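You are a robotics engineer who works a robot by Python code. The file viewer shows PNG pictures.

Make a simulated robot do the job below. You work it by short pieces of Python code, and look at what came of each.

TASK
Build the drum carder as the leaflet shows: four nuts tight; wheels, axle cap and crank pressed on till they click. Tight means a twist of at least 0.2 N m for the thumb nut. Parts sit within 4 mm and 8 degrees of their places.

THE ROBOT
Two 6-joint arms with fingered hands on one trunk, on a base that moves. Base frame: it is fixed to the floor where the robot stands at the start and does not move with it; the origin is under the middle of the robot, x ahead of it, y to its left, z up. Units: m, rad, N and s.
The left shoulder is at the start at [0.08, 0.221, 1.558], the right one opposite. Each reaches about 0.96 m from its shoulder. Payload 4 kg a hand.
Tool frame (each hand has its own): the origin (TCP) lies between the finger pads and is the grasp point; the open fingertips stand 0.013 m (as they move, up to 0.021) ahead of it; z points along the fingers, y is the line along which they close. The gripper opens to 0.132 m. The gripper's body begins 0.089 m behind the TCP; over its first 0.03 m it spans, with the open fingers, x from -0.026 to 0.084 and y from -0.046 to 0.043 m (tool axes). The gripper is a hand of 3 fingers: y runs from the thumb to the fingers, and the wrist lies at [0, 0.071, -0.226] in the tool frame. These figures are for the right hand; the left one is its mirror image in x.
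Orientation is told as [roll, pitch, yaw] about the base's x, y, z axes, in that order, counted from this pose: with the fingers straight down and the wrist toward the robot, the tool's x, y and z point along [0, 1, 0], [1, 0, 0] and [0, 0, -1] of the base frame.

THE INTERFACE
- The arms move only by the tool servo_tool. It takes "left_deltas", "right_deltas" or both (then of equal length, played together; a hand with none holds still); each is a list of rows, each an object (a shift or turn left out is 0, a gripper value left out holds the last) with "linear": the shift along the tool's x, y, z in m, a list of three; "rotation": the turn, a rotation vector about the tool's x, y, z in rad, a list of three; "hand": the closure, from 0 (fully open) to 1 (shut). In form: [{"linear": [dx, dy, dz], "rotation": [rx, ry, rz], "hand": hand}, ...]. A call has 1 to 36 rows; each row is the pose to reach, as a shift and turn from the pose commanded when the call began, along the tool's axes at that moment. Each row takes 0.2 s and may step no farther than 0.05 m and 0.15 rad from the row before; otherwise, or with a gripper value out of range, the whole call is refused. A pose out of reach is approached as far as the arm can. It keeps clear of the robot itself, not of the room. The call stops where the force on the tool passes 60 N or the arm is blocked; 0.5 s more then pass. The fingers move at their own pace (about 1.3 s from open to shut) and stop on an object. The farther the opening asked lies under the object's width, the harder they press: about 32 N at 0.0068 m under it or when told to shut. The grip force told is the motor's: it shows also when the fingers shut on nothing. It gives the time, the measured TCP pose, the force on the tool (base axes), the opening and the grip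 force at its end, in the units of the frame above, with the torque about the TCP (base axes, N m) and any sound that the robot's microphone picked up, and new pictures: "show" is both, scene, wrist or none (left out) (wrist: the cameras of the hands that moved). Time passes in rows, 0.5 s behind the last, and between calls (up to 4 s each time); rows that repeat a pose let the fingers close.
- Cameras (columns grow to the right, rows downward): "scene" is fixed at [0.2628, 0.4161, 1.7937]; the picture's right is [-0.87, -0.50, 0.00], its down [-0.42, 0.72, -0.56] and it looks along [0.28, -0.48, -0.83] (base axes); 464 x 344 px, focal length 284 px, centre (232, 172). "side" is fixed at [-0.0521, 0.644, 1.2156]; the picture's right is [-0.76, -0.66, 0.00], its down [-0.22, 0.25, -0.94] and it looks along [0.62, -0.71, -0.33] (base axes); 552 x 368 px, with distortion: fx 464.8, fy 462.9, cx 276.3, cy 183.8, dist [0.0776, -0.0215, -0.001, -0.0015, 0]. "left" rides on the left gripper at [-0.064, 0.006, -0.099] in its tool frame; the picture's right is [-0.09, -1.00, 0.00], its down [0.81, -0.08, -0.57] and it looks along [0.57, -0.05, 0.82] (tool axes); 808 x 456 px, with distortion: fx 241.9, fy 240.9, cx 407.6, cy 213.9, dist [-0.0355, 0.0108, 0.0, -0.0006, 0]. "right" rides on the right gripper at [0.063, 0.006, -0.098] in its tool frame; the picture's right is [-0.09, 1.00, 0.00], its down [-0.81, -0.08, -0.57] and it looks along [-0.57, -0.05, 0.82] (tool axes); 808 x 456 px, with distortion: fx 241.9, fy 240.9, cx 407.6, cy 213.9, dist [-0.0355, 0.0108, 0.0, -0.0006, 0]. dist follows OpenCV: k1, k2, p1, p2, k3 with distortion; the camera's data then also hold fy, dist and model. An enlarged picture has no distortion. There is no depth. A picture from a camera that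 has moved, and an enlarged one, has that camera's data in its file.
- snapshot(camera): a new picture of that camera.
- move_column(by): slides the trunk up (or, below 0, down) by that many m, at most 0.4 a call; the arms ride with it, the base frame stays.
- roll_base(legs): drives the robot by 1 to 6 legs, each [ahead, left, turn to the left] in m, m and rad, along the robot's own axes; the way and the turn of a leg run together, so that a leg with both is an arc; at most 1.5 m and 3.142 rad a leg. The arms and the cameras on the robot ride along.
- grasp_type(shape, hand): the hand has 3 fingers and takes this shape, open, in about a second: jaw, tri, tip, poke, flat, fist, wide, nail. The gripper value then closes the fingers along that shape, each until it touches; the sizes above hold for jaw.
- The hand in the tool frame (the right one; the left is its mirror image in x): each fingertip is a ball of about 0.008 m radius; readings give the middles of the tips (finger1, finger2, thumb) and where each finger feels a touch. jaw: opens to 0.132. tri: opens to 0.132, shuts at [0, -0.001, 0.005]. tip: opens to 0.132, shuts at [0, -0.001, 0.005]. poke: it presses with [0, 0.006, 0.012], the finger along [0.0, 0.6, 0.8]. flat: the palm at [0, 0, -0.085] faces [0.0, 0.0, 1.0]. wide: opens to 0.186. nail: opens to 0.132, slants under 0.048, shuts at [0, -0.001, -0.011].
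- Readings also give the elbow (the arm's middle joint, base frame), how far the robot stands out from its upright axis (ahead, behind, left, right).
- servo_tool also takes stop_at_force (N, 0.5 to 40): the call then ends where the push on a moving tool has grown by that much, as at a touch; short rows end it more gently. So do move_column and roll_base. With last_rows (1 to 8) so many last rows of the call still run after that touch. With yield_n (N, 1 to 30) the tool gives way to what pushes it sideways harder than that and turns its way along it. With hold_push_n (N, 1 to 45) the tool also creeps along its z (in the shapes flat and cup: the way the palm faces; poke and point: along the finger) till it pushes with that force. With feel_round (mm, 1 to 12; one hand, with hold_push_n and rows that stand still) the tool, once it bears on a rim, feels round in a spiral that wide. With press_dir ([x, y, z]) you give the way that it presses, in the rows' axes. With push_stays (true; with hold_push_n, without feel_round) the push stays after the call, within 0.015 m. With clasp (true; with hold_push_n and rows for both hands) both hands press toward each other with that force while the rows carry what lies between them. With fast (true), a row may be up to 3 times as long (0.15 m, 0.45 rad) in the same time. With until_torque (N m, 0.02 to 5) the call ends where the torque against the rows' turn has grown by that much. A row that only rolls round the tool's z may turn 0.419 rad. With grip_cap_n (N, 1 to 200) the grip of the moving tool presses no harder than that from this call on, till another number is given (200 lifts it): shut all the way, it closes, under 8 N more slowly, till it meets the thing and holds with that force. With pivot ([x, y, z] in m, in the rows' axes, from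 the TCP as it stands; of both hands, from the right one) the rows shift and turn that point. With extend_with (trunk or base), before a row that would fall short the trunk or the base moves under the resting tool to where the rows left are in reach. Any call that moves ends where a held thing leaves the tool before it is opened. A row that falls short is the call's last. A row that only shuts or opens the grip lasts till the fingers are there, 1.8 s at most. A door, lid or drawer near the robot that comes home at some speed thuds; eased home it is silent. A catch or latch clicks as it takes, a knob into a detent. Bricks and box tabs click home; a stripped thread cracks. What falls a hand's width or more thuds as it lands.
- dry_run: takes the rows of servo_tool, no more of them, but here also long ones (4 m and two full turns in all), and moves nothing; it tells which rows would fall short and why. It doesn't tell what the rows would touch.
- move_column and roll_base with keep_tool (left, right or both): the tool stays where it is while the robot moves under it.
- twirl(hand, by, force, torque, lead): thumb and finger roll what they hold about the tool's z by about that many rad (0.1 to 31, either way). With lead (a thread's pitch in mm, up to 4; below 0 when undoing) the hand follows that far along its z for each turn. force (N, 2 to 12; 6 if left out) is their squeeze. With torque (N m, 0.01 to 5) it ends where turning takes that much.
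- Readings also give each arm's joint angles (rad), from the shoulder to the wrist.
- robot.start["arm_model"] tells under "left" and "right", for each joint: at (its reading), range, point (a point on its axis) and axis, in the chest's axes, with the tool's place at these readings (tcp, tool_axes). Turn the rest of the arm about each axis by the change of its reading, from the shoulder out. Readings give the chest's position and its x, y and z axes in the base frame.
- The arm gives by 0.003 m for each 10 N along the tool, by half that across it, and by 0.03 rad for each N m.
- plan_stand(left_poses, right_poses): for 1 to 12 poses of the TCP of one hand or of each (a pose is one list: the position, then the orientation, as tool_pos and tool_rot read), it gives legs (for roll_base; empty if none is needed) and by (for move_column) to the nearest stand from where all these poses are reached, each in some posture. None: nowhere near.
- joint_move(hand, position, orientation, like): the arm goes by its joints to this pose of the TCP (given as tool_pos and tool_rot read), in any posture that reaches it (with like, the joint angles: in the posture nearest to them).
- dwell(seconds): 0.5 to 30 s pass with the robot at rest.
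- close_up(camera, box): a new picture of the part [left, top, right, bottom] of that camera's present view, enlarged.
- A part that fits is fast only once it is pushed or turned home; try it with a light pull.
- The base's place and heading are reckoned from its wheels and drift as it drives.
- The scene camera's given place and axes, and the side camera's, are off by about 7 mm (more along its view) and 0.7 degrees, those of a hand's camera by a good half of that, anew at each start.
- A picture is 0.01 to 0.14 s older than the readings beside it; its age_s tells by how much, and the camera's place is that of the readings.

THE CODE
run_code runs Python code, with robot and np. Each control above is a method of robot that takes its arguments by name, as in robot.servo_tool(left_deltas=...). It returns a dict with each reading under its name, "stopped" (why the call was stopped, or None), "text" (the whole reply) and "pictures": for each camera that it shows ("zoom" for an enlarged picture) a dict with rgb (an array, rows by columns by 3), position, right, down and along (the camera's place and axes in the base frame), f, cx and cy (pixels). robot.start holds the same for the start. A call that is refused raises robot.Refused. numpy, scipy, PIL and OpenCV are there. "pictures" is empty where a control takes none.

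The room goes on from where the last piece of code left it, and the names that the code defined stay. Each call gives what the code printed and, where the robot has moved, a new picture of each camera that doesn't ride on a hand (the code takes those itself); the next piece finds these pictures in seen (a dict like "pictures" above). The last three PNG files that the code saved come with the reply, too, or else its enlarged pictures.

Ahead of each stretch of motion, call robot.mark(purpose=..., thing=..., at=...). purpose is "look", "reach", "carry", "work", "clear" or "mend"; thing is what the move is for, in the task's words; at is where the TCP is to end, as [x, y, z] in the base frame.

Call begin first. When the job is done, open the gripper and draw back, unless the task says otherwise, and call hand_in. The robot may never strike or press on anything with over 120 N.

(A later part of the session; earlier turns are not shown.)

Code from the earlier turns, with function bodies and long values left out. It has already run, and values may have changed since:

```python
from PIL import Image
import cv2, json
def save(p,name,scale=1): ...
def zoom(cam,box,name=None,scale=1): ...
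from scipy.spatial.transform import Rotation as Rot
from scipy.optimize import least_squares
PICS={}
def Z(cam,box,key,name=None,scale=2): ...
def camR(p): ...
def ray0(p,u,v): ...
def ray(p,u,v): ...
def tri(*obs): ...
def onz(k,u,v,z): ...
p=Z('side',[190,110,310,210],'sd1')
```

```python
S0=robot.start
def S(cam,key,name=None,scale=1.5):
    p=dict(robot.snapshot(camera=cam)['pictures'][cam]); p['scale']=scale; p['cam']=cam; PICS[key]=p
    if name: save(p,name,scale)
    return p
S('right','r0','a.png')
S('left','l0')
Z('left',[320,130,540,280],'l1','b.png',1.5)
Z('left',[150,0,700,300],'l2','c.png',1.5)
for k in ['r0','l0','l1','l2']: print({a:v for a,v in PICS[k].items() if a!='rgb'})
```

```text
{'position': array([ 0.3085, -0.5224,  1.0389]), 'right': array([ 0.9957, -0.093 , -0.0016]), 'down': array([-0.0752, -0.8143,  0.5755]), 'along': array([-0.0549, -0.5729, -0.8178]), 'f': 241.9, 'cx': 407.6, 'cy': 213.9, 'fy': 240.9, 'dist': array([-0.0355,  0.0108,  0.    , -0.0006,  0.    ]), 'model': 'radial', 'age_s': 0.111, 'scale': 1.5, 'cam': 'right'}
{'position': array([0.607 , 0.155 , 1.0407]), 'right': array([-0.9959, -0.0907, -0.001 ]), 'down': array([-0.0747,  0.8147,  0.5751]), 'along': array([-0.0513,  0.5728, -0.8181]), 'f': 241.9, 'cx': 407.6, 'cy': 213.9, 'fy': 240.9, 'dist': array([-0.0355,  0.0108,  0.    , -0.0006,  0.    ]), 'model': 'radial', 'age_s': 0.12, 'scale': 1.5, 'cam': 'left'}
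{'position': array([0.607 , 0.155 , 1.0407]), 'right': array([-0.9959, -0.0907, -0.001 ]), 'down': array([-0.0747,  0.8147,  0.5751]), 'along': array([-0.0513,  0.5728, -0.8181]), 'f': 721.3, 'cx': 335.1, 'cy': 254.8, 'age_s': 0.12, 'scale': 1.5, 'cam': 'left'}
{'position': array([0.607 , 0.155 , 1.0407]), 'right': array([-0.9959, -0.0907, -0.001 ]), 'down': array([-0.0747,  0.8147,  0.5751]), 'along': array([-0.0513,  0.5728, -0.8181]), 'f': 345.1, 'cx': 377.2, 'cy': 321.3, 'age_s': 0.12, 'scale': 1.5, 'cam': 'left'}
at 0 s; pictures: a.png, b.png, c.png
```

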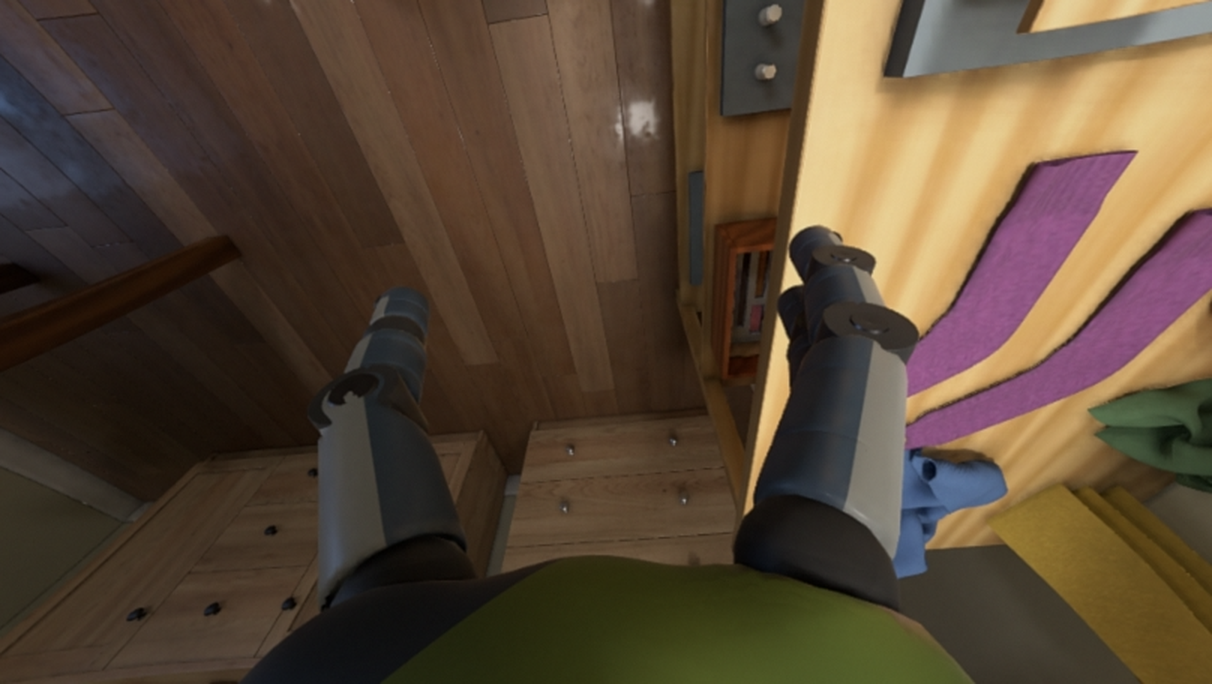

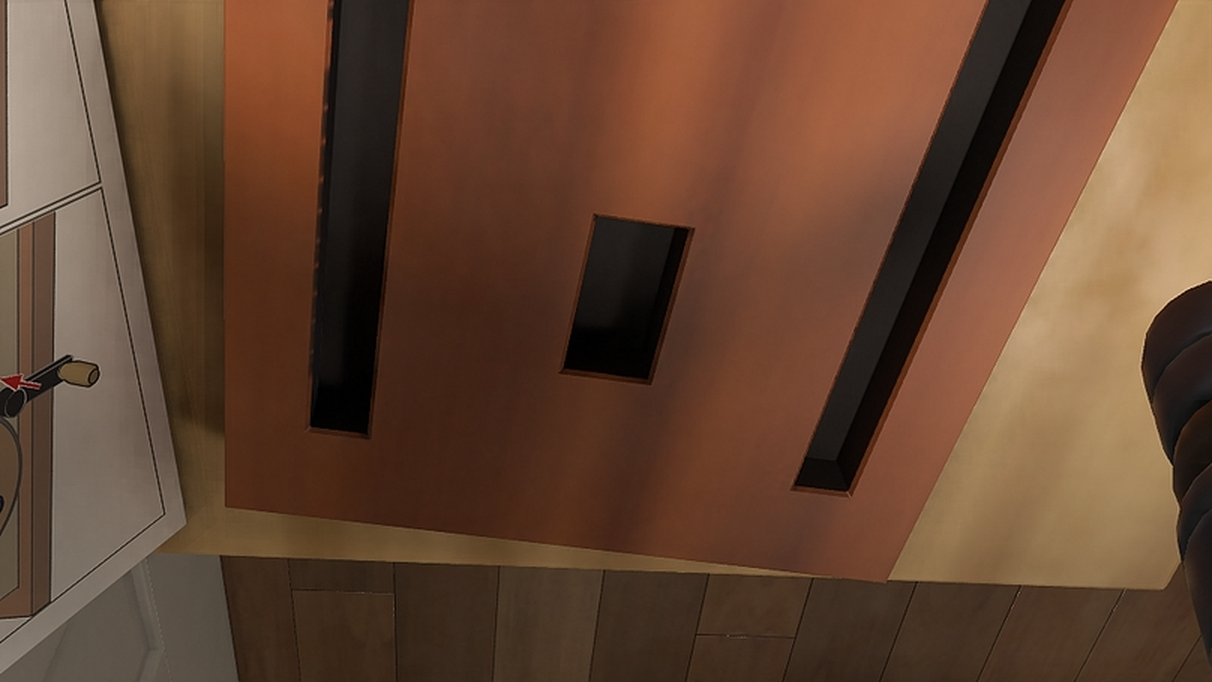

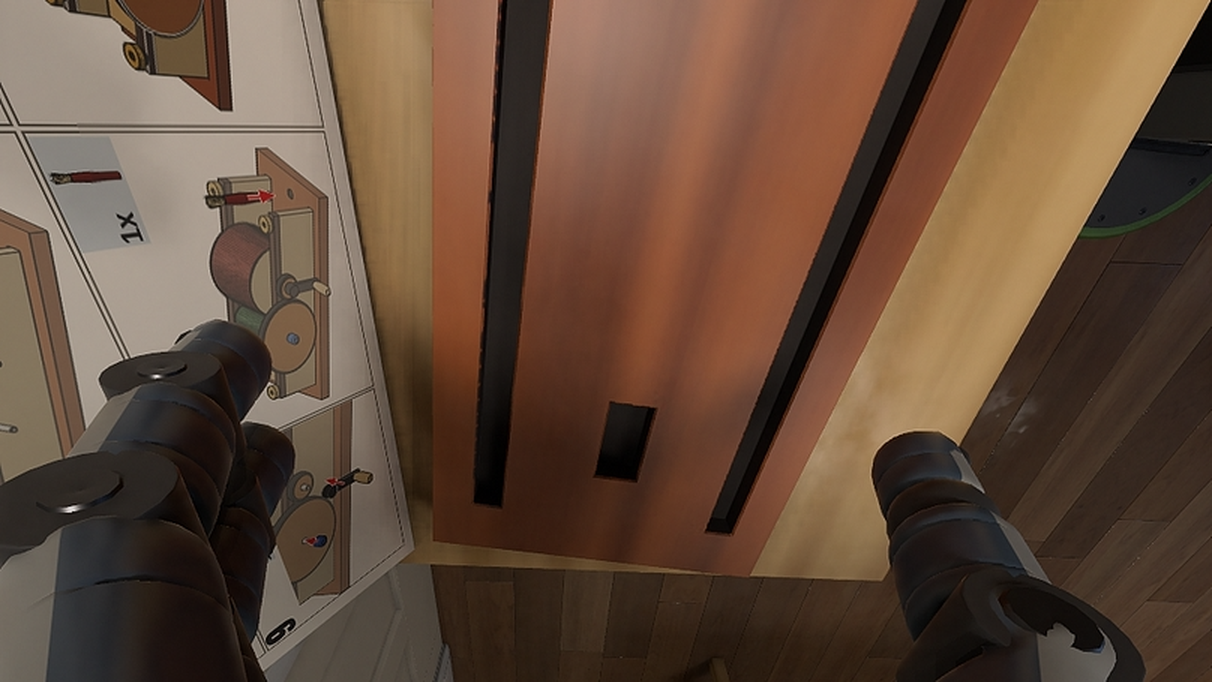

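```python
Z('scene',[175,125,235,170],'sc6','a.png',2.5)
Z('scene',[195,70,255,115],'sc7','b.png',2.5)
Z('side',[195,160,265,207],'sd4','c.png',2.5)
```

```text
at 0 s; pictures: a.png, b.png, c.png
```

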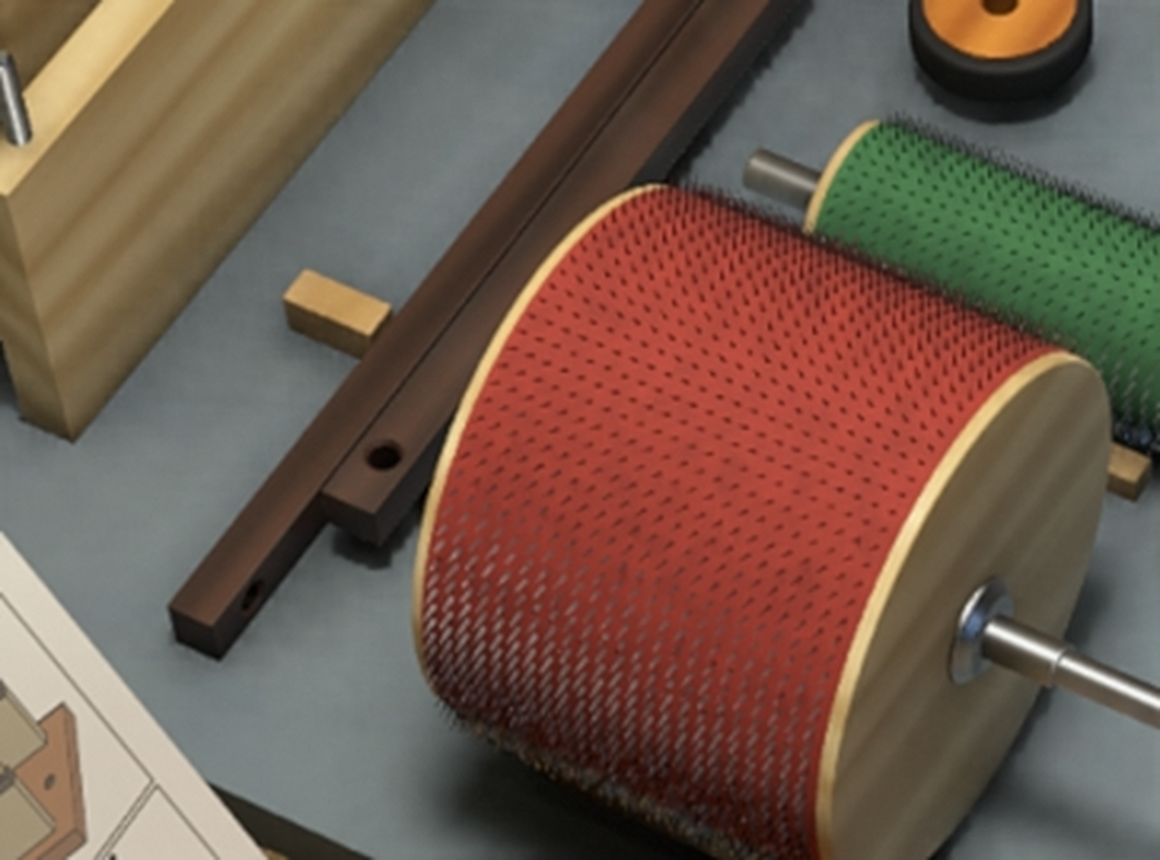

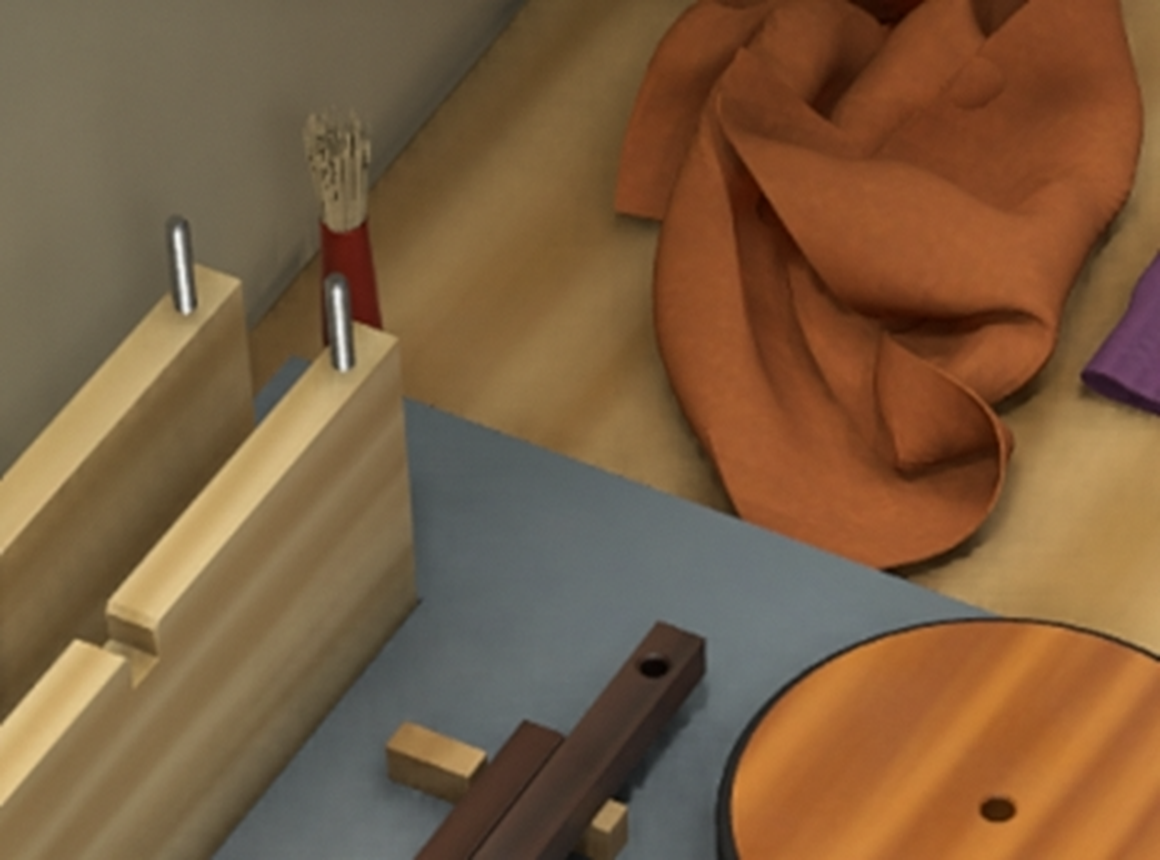

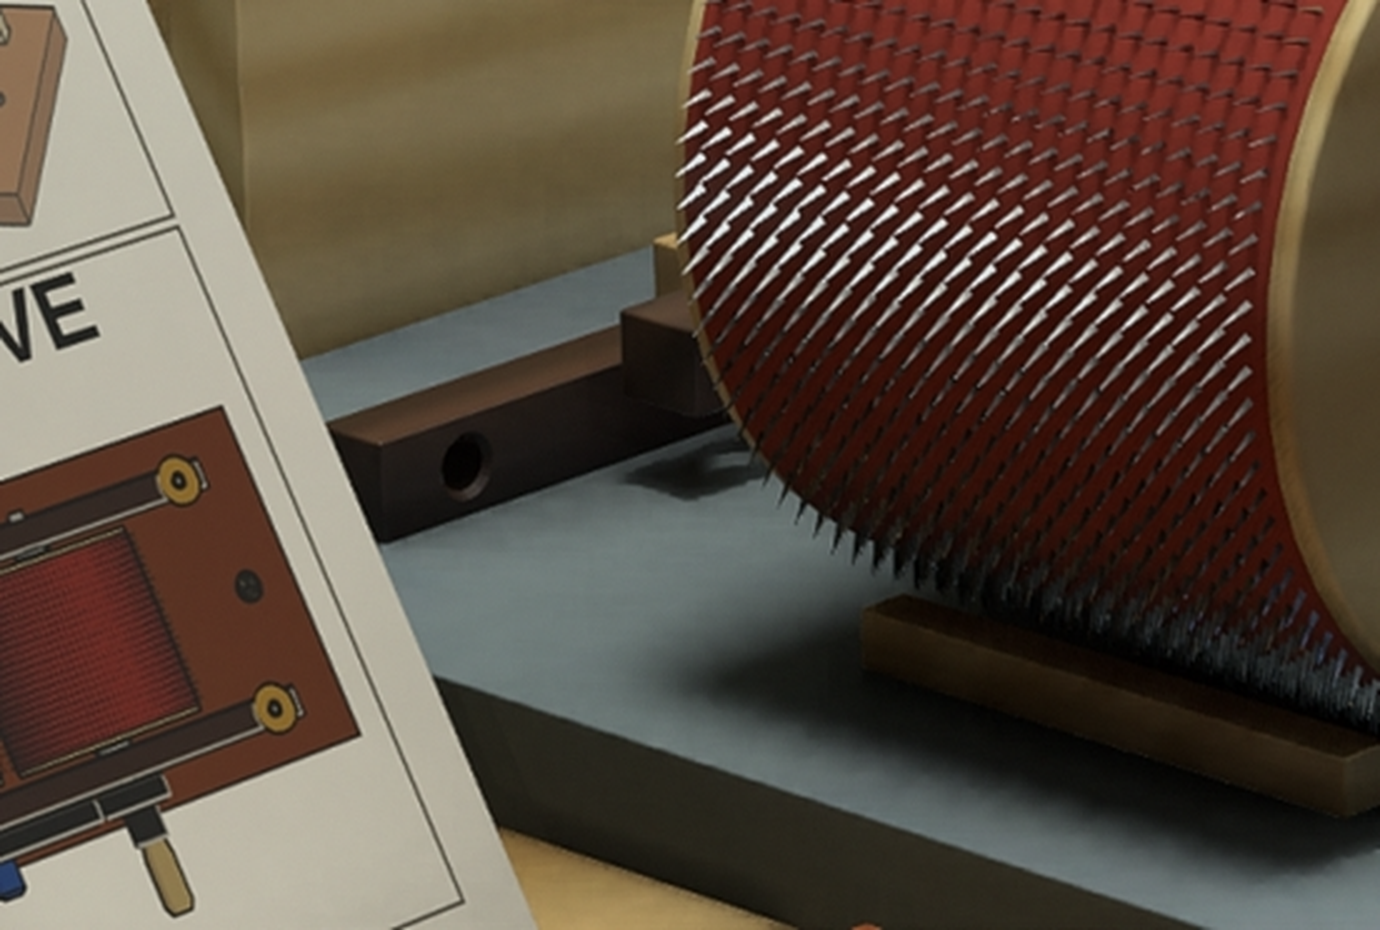

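```python
R0=np.array([[0,1,0],[1,0,0],[0,0,-1]],float).T
def rpy2R(r): return Rot.from_euler('xyz',r).as_matrix()@R0
def R2rpy(R): return Rot.from_matrix(R@R0.T).as_euler('xyz')
def proj0(p,P,pose=None):
    o,R=pose if pose is not None else (np.array(p['position']),camR(p))
    q=R.T@(np.asarray(P,float)-o); x,y=q[0]/q[2],q[1]/q[2]
    if p.get('dist') is not None:
        k1,k2,p1,p2,k3=p['dist']; r2=x*x+y*y; g=1+k1*r2+k2*r2*r2+k3*r2**3
        x,y=x*g+2*p1*x*y+p2*(r2+2*x*x), y*g+p1*(r2+2*y*y)+2*p2*x*y
    s=p.get('scale',1)
    return np.array([(p['f']*x+p['cx']+0.5)*s-0.5,(p.get('fy',p['f'])*y+p['cy']+0.5)*s-0.5])
def tips(r,h):
    R=rpy2R(r[h+'_tool_rot']); return [np.array(r[h+'_tool_pos'])+R@np.array(t) for t in r[h+'_fingertips']]
Z('side',[105,160,197,221],'sd5',scale=2); Z('side',[445,95,537,156],'sd6',scale=2); Z('scene',[305,65,382,122],'sc8',scale=2.5)
from PIL import ImageDraw
for k,h,n in [('sd5','left','a.png'),('sd6','right','b.png'),('sc8','right','c.png')]:
    p=PICS[k]; save(p,n,p['scale']); im=Image.open(n); d=ImageDraw.Draw(im)
    for T in tips(S0,h):
        u,v=proj0(p,T); rr=0.008*p['f']*p['scale']/np.linalg.norm(T-p['position']); d.ellipse([u-rr,v-rr,u+rr,v+rr],outline='lime'); print(k,T,u,v,rr)
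    im.save(n)
```

```text
sd5 [0.674  0.2068 0.9382] 325.45685760641163 266.7775181542239 50.87598602352142
sd5 [0.674  0.2315 0.9369] 179.51408345432378 316.2559086113033 51.53438127523928
sd5 [0.5248 0.2197 0.9381] 876.5213419817946 532.5296632783196 59.07596942603881
sd6 [ 0.3756 -0.5742  0.9358] 173.06577492534893 469.31050023397813 34.43602976524677
sd6 [ 0.3761 -0.5978  0.936 ] 211.9082138112824 449.5748462852706 33.87422953467916
sd6 [ 0.2269 -0.5851  0.9371] 932.2493302796995 564.7390308130624 35.24276856107085
sc8 [ 0.3756 -0.5742  0.9358] 294.24610031182493 632.343499519686 26.023892385966004
sc8 [ 0.3761 -0.5978  0.936 ] 320.9265754556578 581.528897080619 25.67653286848569
sc8 [ 0.2269 -0.5851  0.9371] 822.848020705115 793.6726946293845 25.962010291072087
at 0 s; pictures: a.png, b.png, c.png
```

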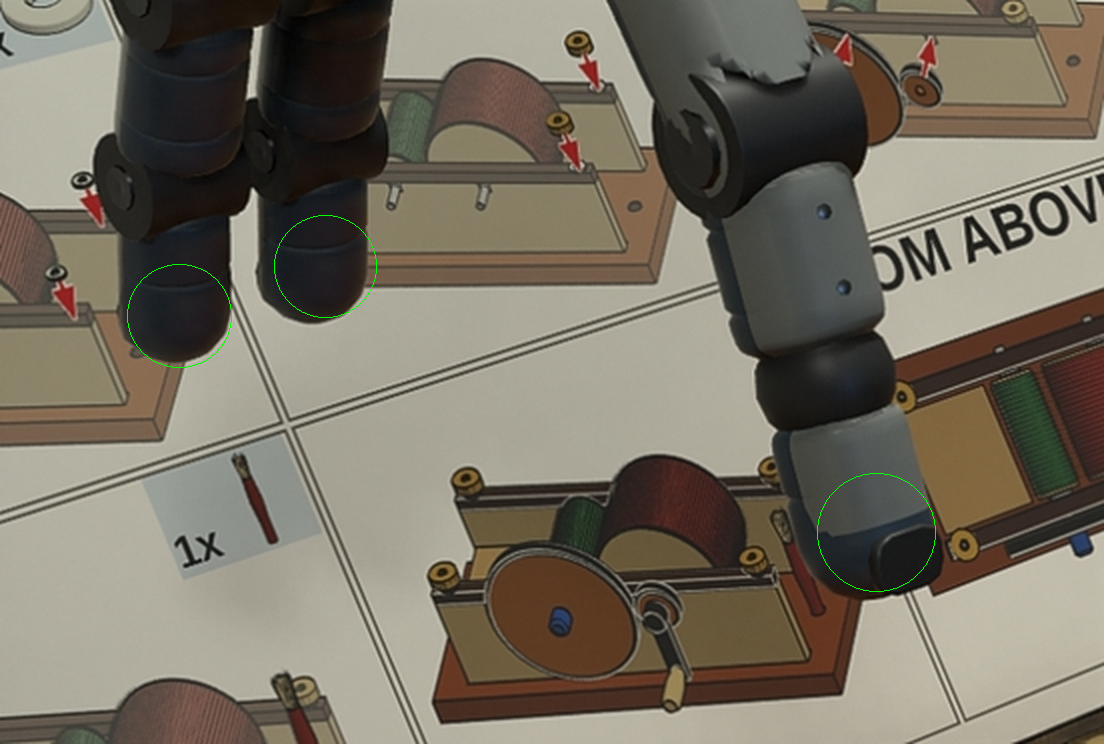

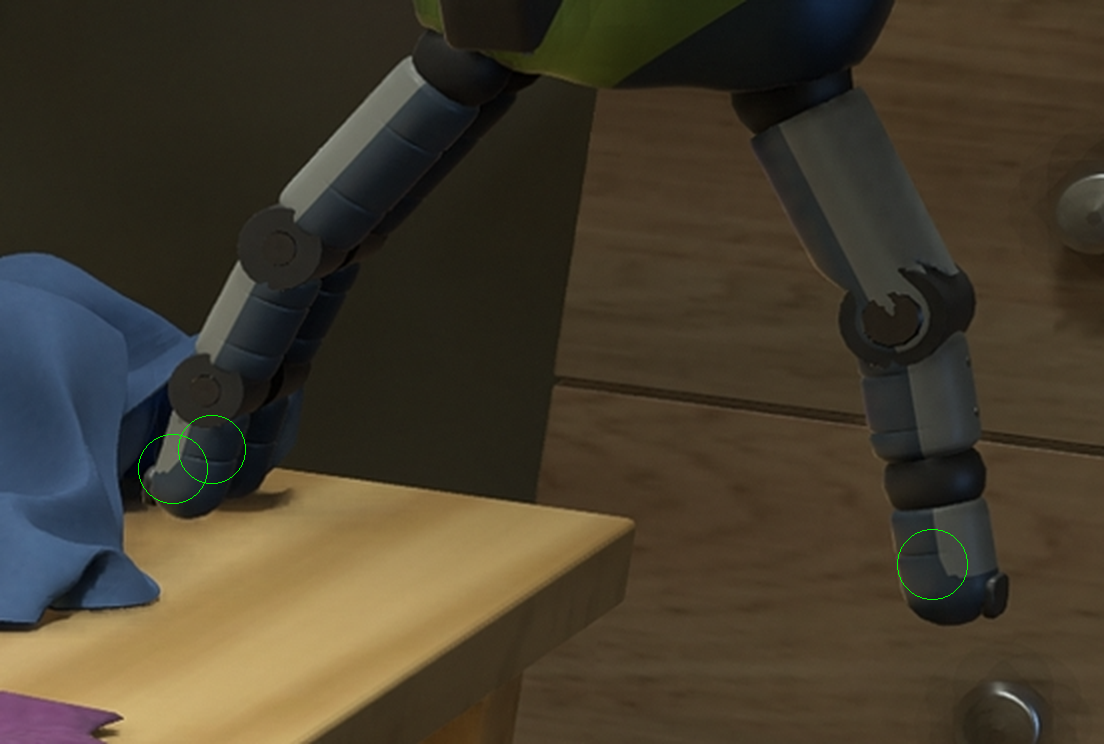

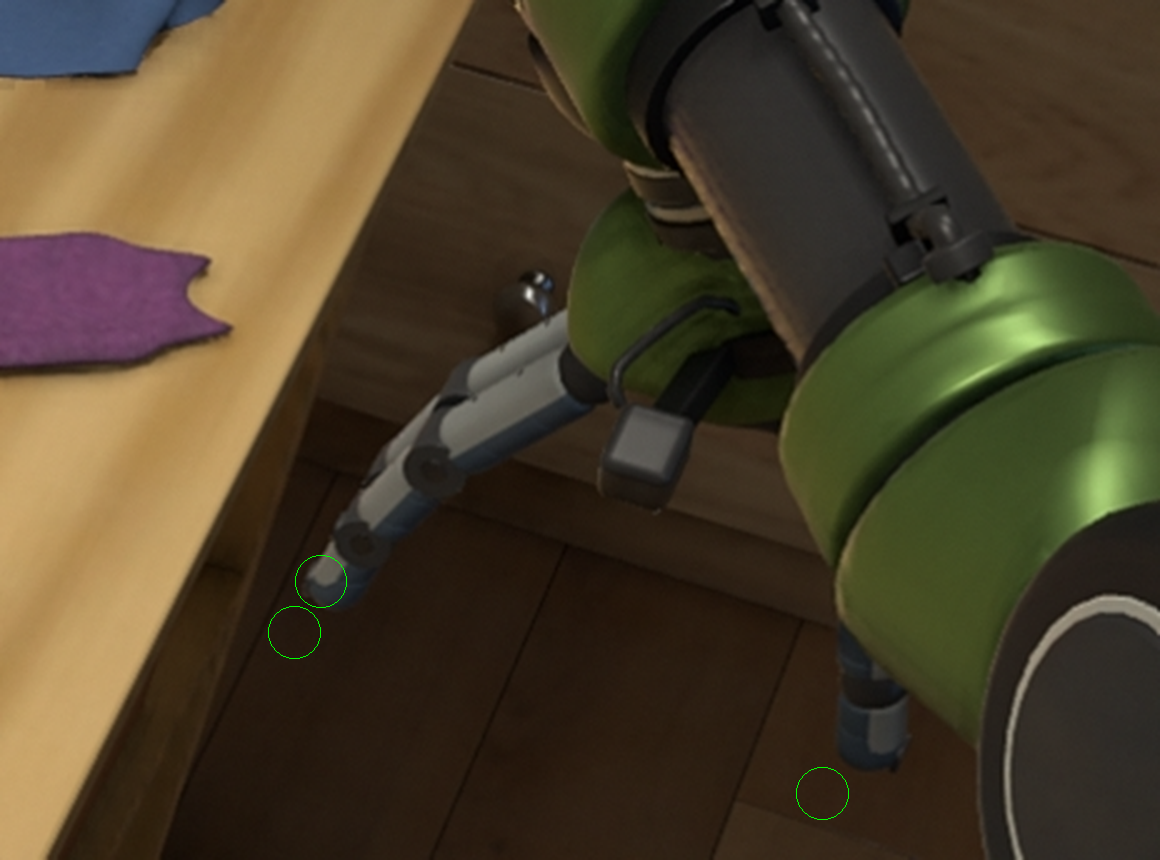

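```python
OBS=[]   # (pic,name,u,v,sigma_px)
KNOWN={} # name:(P,sigma,stand)
CONS=[]  # functions of point dict -> residual list (already weighted)
PT={}
CAL={c:np.zeros(6) for c in ['scene','side','left','right']}
STAND={0:np.zeros(3)}; CUR=[0]
def standT(s,ST=None):
    v=(ST or STAND)[s]; return Rot.from_euler('z',v[2]).as_matrix(),np.array([v[0],v[1],0.])
def pose(p,C=None,ST=None):
    c=(C or CAL)[p['cam']]; R=camR(p); o=np.array(p['position'])+R@c[3:]; R=R@Rot.from_rotvec(c[:3]).as_matrix()
    if p['cam'] in('left','right'):
        Rs,ts=standT(p.get('stand',0),ST); o=Rs@o+ts; R=Rs@R
    return o,R
def ray(p,u,v):
    o,R=pose(p); return o,R@ray0(p,u,v)
def proj(k,P):
    p=PICS[k] if isinstance(k,str) else k; return proj0(p,P,pose(p))
def add(name,*obs,s=2.0):
    for k,u,v in obs:
        OBS[:]=[o for o in OBS if not(o[0]==k and o[1]==name)]; OBS.append((k,name,u,v,s))
def BA(show=True,thr=2.5):
    names=sorted({o[1] for o in OBS if sum(1 for q in OBS if q[1]==o[1])>1 or o[1] in KNOWN})
    for n in names:
        if n not in PT: PT[n]=KNOWN[n][0].copy() if n in KNOWN else tri(*[(o[0],o[2],o[3]) for o in OBS if o[1]==n])[0]
    cams=list(CAL); sts=[s for s in STAND if s!=0]
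    ob=[o for o in OBS if o[1] in names]; keys=sorted({o[0] for o in ob}); ix={n:i for i,n in enumerate(names)}
    G={k:[o for o in ob if o[0]==k] for k in keys}; ob=[o for k in keys for o in G[k]]
    D={k:np.array([ray0(PICS[k],o[2],o[3]) for o in G[k]]) for k in keys}; D={k:v[:,:2]/v[:,2:] for k,v in D.items()}
    I={k:[ix[o[1]] for o in G[k]] for k in keys}; W={k:np.array([PICS[k]['f']*PICS[k]['scale']/o[4] for o in G[k]])[:,None] for k in keys}
    n0=24+3*len(sts)
    def un(x):
        C={c:x[6*i:6*i+6] for i,c in enumerate(cams)}; ST={0:np.zeros(3)}; ST.update({s:x[24+3*i:27+3*i] for i,s in enumerate(sts)})
        return C,ST,x[n0:].reshape(-1,3)
    def f(x):
        C,ST,P=un(x); r=[]
        for k in keys:
            o,R=pose(PICS[k],C,ST); q=(P[I[k]]-o)@R; r.append(((q[:,:2]/q[:,2:]-D[k])*W[k]).ravel())
        for c in cams:
            g=1 if c in('scene','side') else 0.55; r+= [C[c][:3]/(0.009*g),C[c][3:]/(np.array([.006,.006,.01])*g)]
        for s in sts: r.append(ST[s]/np.array([.02,.02,.02]))
        for n,(K,sg,st) in KNOWN.items():
            if n in ix: Rs,ts=standT(st,ST); r.append((P[ix[n]]-(Rs@K+ts))/sg)
        Pd={n:P[i] for n,i in ix.items()}
        for c in CONS: r.append(np.atleast_1d(c(Pd)))
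        return np.concatenate(r)
    x0=np.concatenate([CAL[c] for c in cams]+[STAND[s] for s in sts]+[PT[n] for n in names])
    s=least_squares(f,x0,loss='soft_l1',f_scale=2.0,x_scale=0.001,max_nfev=40)
    C,ST,P=un(s.x); CAL.update(C); STAND.update(ST); PT.update({n:P[i].copy() for n,i in ix.items()})
    r=f(s.x)[:2*len(ob)].reshape(-1,2)
    if show:
        for c in cams: print(c,np.degrees(CAL[c][:3]).round(2),(CAL[c][3:]*1000).round(1))
        for t in sts: print('stand',t,STAND[t])
        print('rms',np.sqrt((r**2).mean()))
        for o,e in zip(ob,r):
            if np.abs(e).max()>thr: print('  out',o,(e*o[4]).round(1))
def samez(ns,sg=0.0004):
    return lambda P:(lambda z:(z-z.mean())/sg)(np.array([P[n][2] for n in ns]))
for n,o in dict(
 mat_front_right=[('sd2',1023,327),('sc4',1135,398)],
 tray_nearleft=[('sd2',873,265),('sc4',1003,488)],
 tray_farleft=[('sd2',625,213),('sc4',720,384)],
 tray_nearright=[('sd2',981,211),('sc4',1103,313)],
 bigwheel=[('sd2',395,207),('sc4',433,278)],
 nut1=[('sd2',597,314),('sc4',693,501)],
 nut2=[('sd2',550,364),('sc4',661,647)],
 nut4=[('sd2',392,570),('sc3',636,624)],
 w1=[('sd2',431,455),('sc3',627,316)],
 w2=[('sd2',346,494),('sc3',555,434)],
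 w3=[('sd2',257,538),('sc3',479,558)],
 w4=[('sd2',162,583),('sc3',400,686)],
 crankhub=[('sd2',597,446),('sc3',808,293)],
 crankknob=[('sd2',501,377),('sc3',731,350)],
 smallaxle=[('sd2',342,370),('sc3',514,187)],
 bigaxle=[('sd2',134,342),('sc3',332,393)],
 cap=[('sd2',296,302),('sc4',367,543)],
 studA1=[('sd1',244,203),('sc2',211,567)],
 studB1=[('sd1',159,184),('sc2',92,518)],
 studA2b=[('sd1',779,132),('sc2',713,54)],
 studA1b=[('sd1',247,273),('sc2',225,626)],
 studB1b=[('sd1',162,252),('sc2',108,577)],
 studB2b=[('sd1',698,117),('sc7',186,310)],
 railhole=[('sd1',938,306),('sc2',928,262)],
 b_nl=[('l1',886,582),('sd3',331,728),('sc5',529,792)],
 b_fl=[('l1',226,507),('sd3',50,490),('sc5',264,596)],
 b_fr=[('sd3',998,153),('sc5',696,63)],
 m1=[('l1',594,213),('sd3',465,466),('sc5',497,524)],
 m2=[('l1',694,228),('sd3',501,489),('sc5',526,547)],
 m3=[('l1',651,384),('sd3',372,540),('sc5',477,613)],
 m4=[('l1',559,373),('sd3',339,514),('sc5',447,591)],
 sb1=[('l1',306,431),('sd3',170,479),('sc5',329,571)],
 sb2=[('l1',371,438),('sd3',191,494),('sc5',350,587)],
 sf1=[('l1',790,490),('sd3',364,634),('sc5',511,707)],
 sf2=[('l1',852,497),('sd3',389,654),('sc5',533,723)],
).items(): add(n,*o)
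TL=tips(S0,'left'); TR=tips(S0,'right')
for n,T in zip(['L1','L2','Lt','R1','R2','Rt'],TL+TR): KNOWN[n]=(T,0.0012,0)
add('L1',('sd5',314,268),s=4); add('L2',('sd5',175,308),s=4); add('Lt',('sd5',868,535),('sc5',606,430),s=5)
add('R1',('sd6',191,482),('sc8',337,583),s=4); add('Rt',('sd6',945,586),('sc8',870,742),s=4)
CONS[:]=[samez(['b_nl','b_fl','b_fr','m1','m2','m3','m4','sb1','sb2','sf1','sf2']),samez(['w1','w2','w3','w4']),samez(['nut1','nut2','nut4']),samez(['studA2b','studA1b','studB1b','studB2b']),samez(['tray_nearleft','tray_farleft','tray_nearright'])]
BA()
for n in PT: print(n,PT[n])
```

```text
scene [-0.41 -0.44  0.31] [-2.4  2.2 -1.1]
side [-0.08 -0.23 -0.33] [ 4.2 -2.4  2.2]
left [-0.05 -0.23 -0.15] [-3.4  2.8  8.9]
right [-0. -0. -0.] [-0. -0. -0.]
rms 0.3611595161713015
L1 [0.6741 0.2073 0.9379]
L2 [0.674  0.2309 0.9375]
Lt [0.5247 0.2193 0.9381]
R1 [ 0.3752 -0.5743  0.936 ]
Rt [ 0.2271 -0.585   0.9367]
b_fl [0.6655 0.357  0.8244]
b_fr [ 0.6441 -0.0315  0.8247]
b_nl [0.4878 0.3662 0.8247]
bigaxle [ 0.5809 -0.1447  0.8835]
bigwheel [ 0.6945 -0.4459  0.84  ]
cap [ 0.6583 -0.3333  0.8352]
crankhub [ 0.4939 -0.2752  0.8351]
crankknob [ 0.4952 -0.2191  0.8728]
m1 [0.582  0.2642 0.8246]
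m2 [0.5602 0.2657 0.8248]
m3 [0.5627 0.3077 0.8247]
m4 [0.5844 0.3063 0.8247]
mat_front_right [ 0.4688 -0.5329  0.8185]
nut1 [ 0.5749 -0.4052  0.8316]
nut2 [ 0.556  -0.344   0.8316]
nut4 [ 0.4861 -0.1503  0.8317]
railhole [ 0.7917 -0.4454  0.8425]
sb1 [0.6443 0.3294 0.8246]
sb2 [0.6287 0.3302 0.8247]
sf1 [0.5211 0.3367 0.8245]
sf2 [0.5056 0.3376 0.8248]
smallaxle [ 0.5847 -0.2607  0.8441]
studA1 [ 0.87   -0.1441  0.9271]
studA1b [ 0.8683 -0.1423  0.9025]
studA2b [ 0.8771 -0.4437  0.9026]
studB1 [ 0.9145 -0.1422  0.9272]
studB1b [ 0.913  -0.1406  0.9026]
studB2b [ 0.9212 -0.4416  0.9027]
tray_farleft [ 0.5795 -0.4279  0.8637]
tray_nearleft [ 0.4809 -0.4315  0.8636]
tray_nearright [ 0.4835 -0.519   0.8637]
w1 [ 0.5378 -0.2454  0.8295]
w2 [ 0.5367 -0.1974  0.8295]
w3 [ 0.5352 -0.1491  0.8295]
w4 [ 0.534  -0.1012  0.8295]
at 0 s; pictures: none, as the robot has not moved
```

```python
zb=0.8246
print('base')
for n,(u,v) in dict(b_nr=(1319,282),sbr1=(979,184),sbr2=(1001,195),sfr1=(1199,278),sfr2=(1225,290),hole=(1093,236),holeL=(1075,236),holeR=(1111,236)).items(): print(n,onz('sd3',u,v,zb))
print('cheeks')
zc=0.9026
for n,(u,v) in dict(A_l_far=(179,651),A_l_near=(216,666),A_r_near=(752,37),A_n1a_far=(375,420),A_n1a_near=(412,433),A_n1b_far=(400,392),A_n1b_near=(437,405),A_n2a_far=(530,245),A_n2a_near=(564,256),A_n2b_far=(551,220),A_n2b_near=(585,231),
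   B_l_far=(63,599),B_l_near=(100,614),B_n1a_far=(261,373),B_n1a_near=(298,386),B_n1b_far=(287,346),B_n1b_near=(324,359),B_n2a_far=(416,202),B_n2a_near=(452,212),B_n2b_far=(439,178),B_n2b_near=(474,188)).items(): print(n,onz('sc2',u,v,zc))
for n,(u,v) in dict(A_r_near=(398,340),A_r_far=(356,322),B_r_near=(241,281),B_r_far=(198,265)).items(): print(n,onz('sc7',u,v,zc))
zm=0.8185
print('cheek foot',onz('sc2',262,834,zm),onz('sc2',767,216,zm))
print('wheel',[onz('sc4',u,v,0.836) for u,v in [(233,285),(636,285)]], [onz('sc4',u,v,0.84) for u,v in [(243,280),(626,280),(433,142),(433,421)]])
print('small wheel',[onz('sc4',u,v,0.84) for u,v in [(163,450),(98,462),(230,462)]])
print('nut',[onz('sc3',u,v,0.8317) for u,v in [(590,626),(684,626)]],[onz('sc3',u,v,0.8317) for u,v in [(616,185),(704,185),(659,183)]])
print('washer',[onz('sc3',u,v,0.828) for u,v in [(368,689),(434,689)]])
print('cap',[onz('sc4',u,v,0.83) for u,v in [(340,555),(395,555)]])
print('hub',[onz('sc3',u,v,0.833) for u,v in [(771,297),(846,297)]])
Z('scene',[190,125,245,175],'sc9','a.png',2.5)
Z('side',[222,135,314,200],'sd7','b.png',2.5)
Z('side',[355,140,425,187],'sd8','c.png',2.5)
```

```text
base
b_nr [ 0.466  -0.0222  0.8246]
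sbr1 [ 0.626  -0.0034  0.8246]
sbr2 [ 0.6113 -0.0014  0.8246]
sfr1 [0.5012 0.0046 0.8246]
sfr2 [0.4873 0.006  0.8246]
hole [0.5565 0.0031 0.8246]
holeL [0.5617 0.0077 0.8246]
holeR [ 0.5514 -0.0015  0.8246]
cheeks
A_l_far [ 0.8748 -0.1266  0.9026]
A_l_near [ 0.8611 -0.1274  0.9026]
A_r_near [ 0.8698 -0.458   0.9026]
A_n1a_far [ 0.8787 -0.2386  0.9026]
A_n1a_near [ 0.8648 -0.2398  0.9026]
A_n1b_far [ 0.8788 -0.2531  0.9026]
A_n1b_near [ 0.8648 -0.2542  0.9026]
A_n2a_far [ 0.8799 -0.3317  0.9026]
A_n2a_near [ 0.8669 -0.3329  0.9026]
A_n2b_far [ 0.8804 -0.3453  0.9026]
A_n2b_near [ 0.8674 -0.3465  0.9026]
B_l_far [ 0.9198 -0.126   0.9026]
B_l_near [ 0.9058 -0.1267  0.9026]
B_n1a_far [ 0.9238 -0.2376  0.9026]
B_n1a_near [ 0.9097 -0.2388  0.9026]
B_n1b_far [ 0.9237 -0.252   0.9026]
B_n1b_near [ 0.9094 -0.2532  0.9026]
B_n2a_far [ 0.9256 -0.33    0.9026]
B_n2a_near [ 0.9121 -0.332   0.9026]
B_n2b_far [ 0.9255 -0.3437  0.9026]
B_n2b_near [ 0.9122 -0.3455  0.9026]
A_r_near [ 0.8698 -0.4579  0.9026]
A_r_far [ 0.8823 -0.4584  0.9026]
B_r_near [ 0.9152 -0.4573  0.9026]
B_r_far [ 0.9278 -0.4571  0.9026]
cheek foot [ 0.8608 -0.1275  0.8185] [ 0.8696 -0.4589  0.8185]
wheel [array([ 0.7547, -0.4126,  0.836 ]), array([ 0.6343, -0.4807,  0.836 ])] [array([ 0.7509, -0.4129,  0.84  ]), array([ 0.6368, -0.4773,  0.84  ]), array([ 0.7264, -0.5044,  0.84  ]), array([ 0.6632, -0.3874,  0.84  ])]
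small wheel [array([ 0.7348, -0.3319,  0.84  ]), array([ 0.7508, -0.3167,  0.84  ]), array([ 0.7128, -0.3382,  0.84  ])]
nut [array([ 0.497 , -0.1432,  0.8317]), array([ 0.4743, -0.1561,  0.8317])] [array([ 0.5625, -0.2856,  0.8317]), array([ 0.5396, -0.2986,  0.8317]), array([ 0.5517, -0.2926,  0.8317])]
washer [array([ 0.5418, -0.0966,  0.828 ]), array([ 0.5259, -0.1057,  0.828 ])]
cap [array([ 0.6656, -0.3284,  0.83  ]), array([ 0.6499, -0.3373,  0.83  ])]
hub [array([ 0.5034, -0.2699,  0.833 ]), array([ 0.4842, -0.2808,  0.833 ])]
at 0 s; pictures: a.png, b.png, c.png
```

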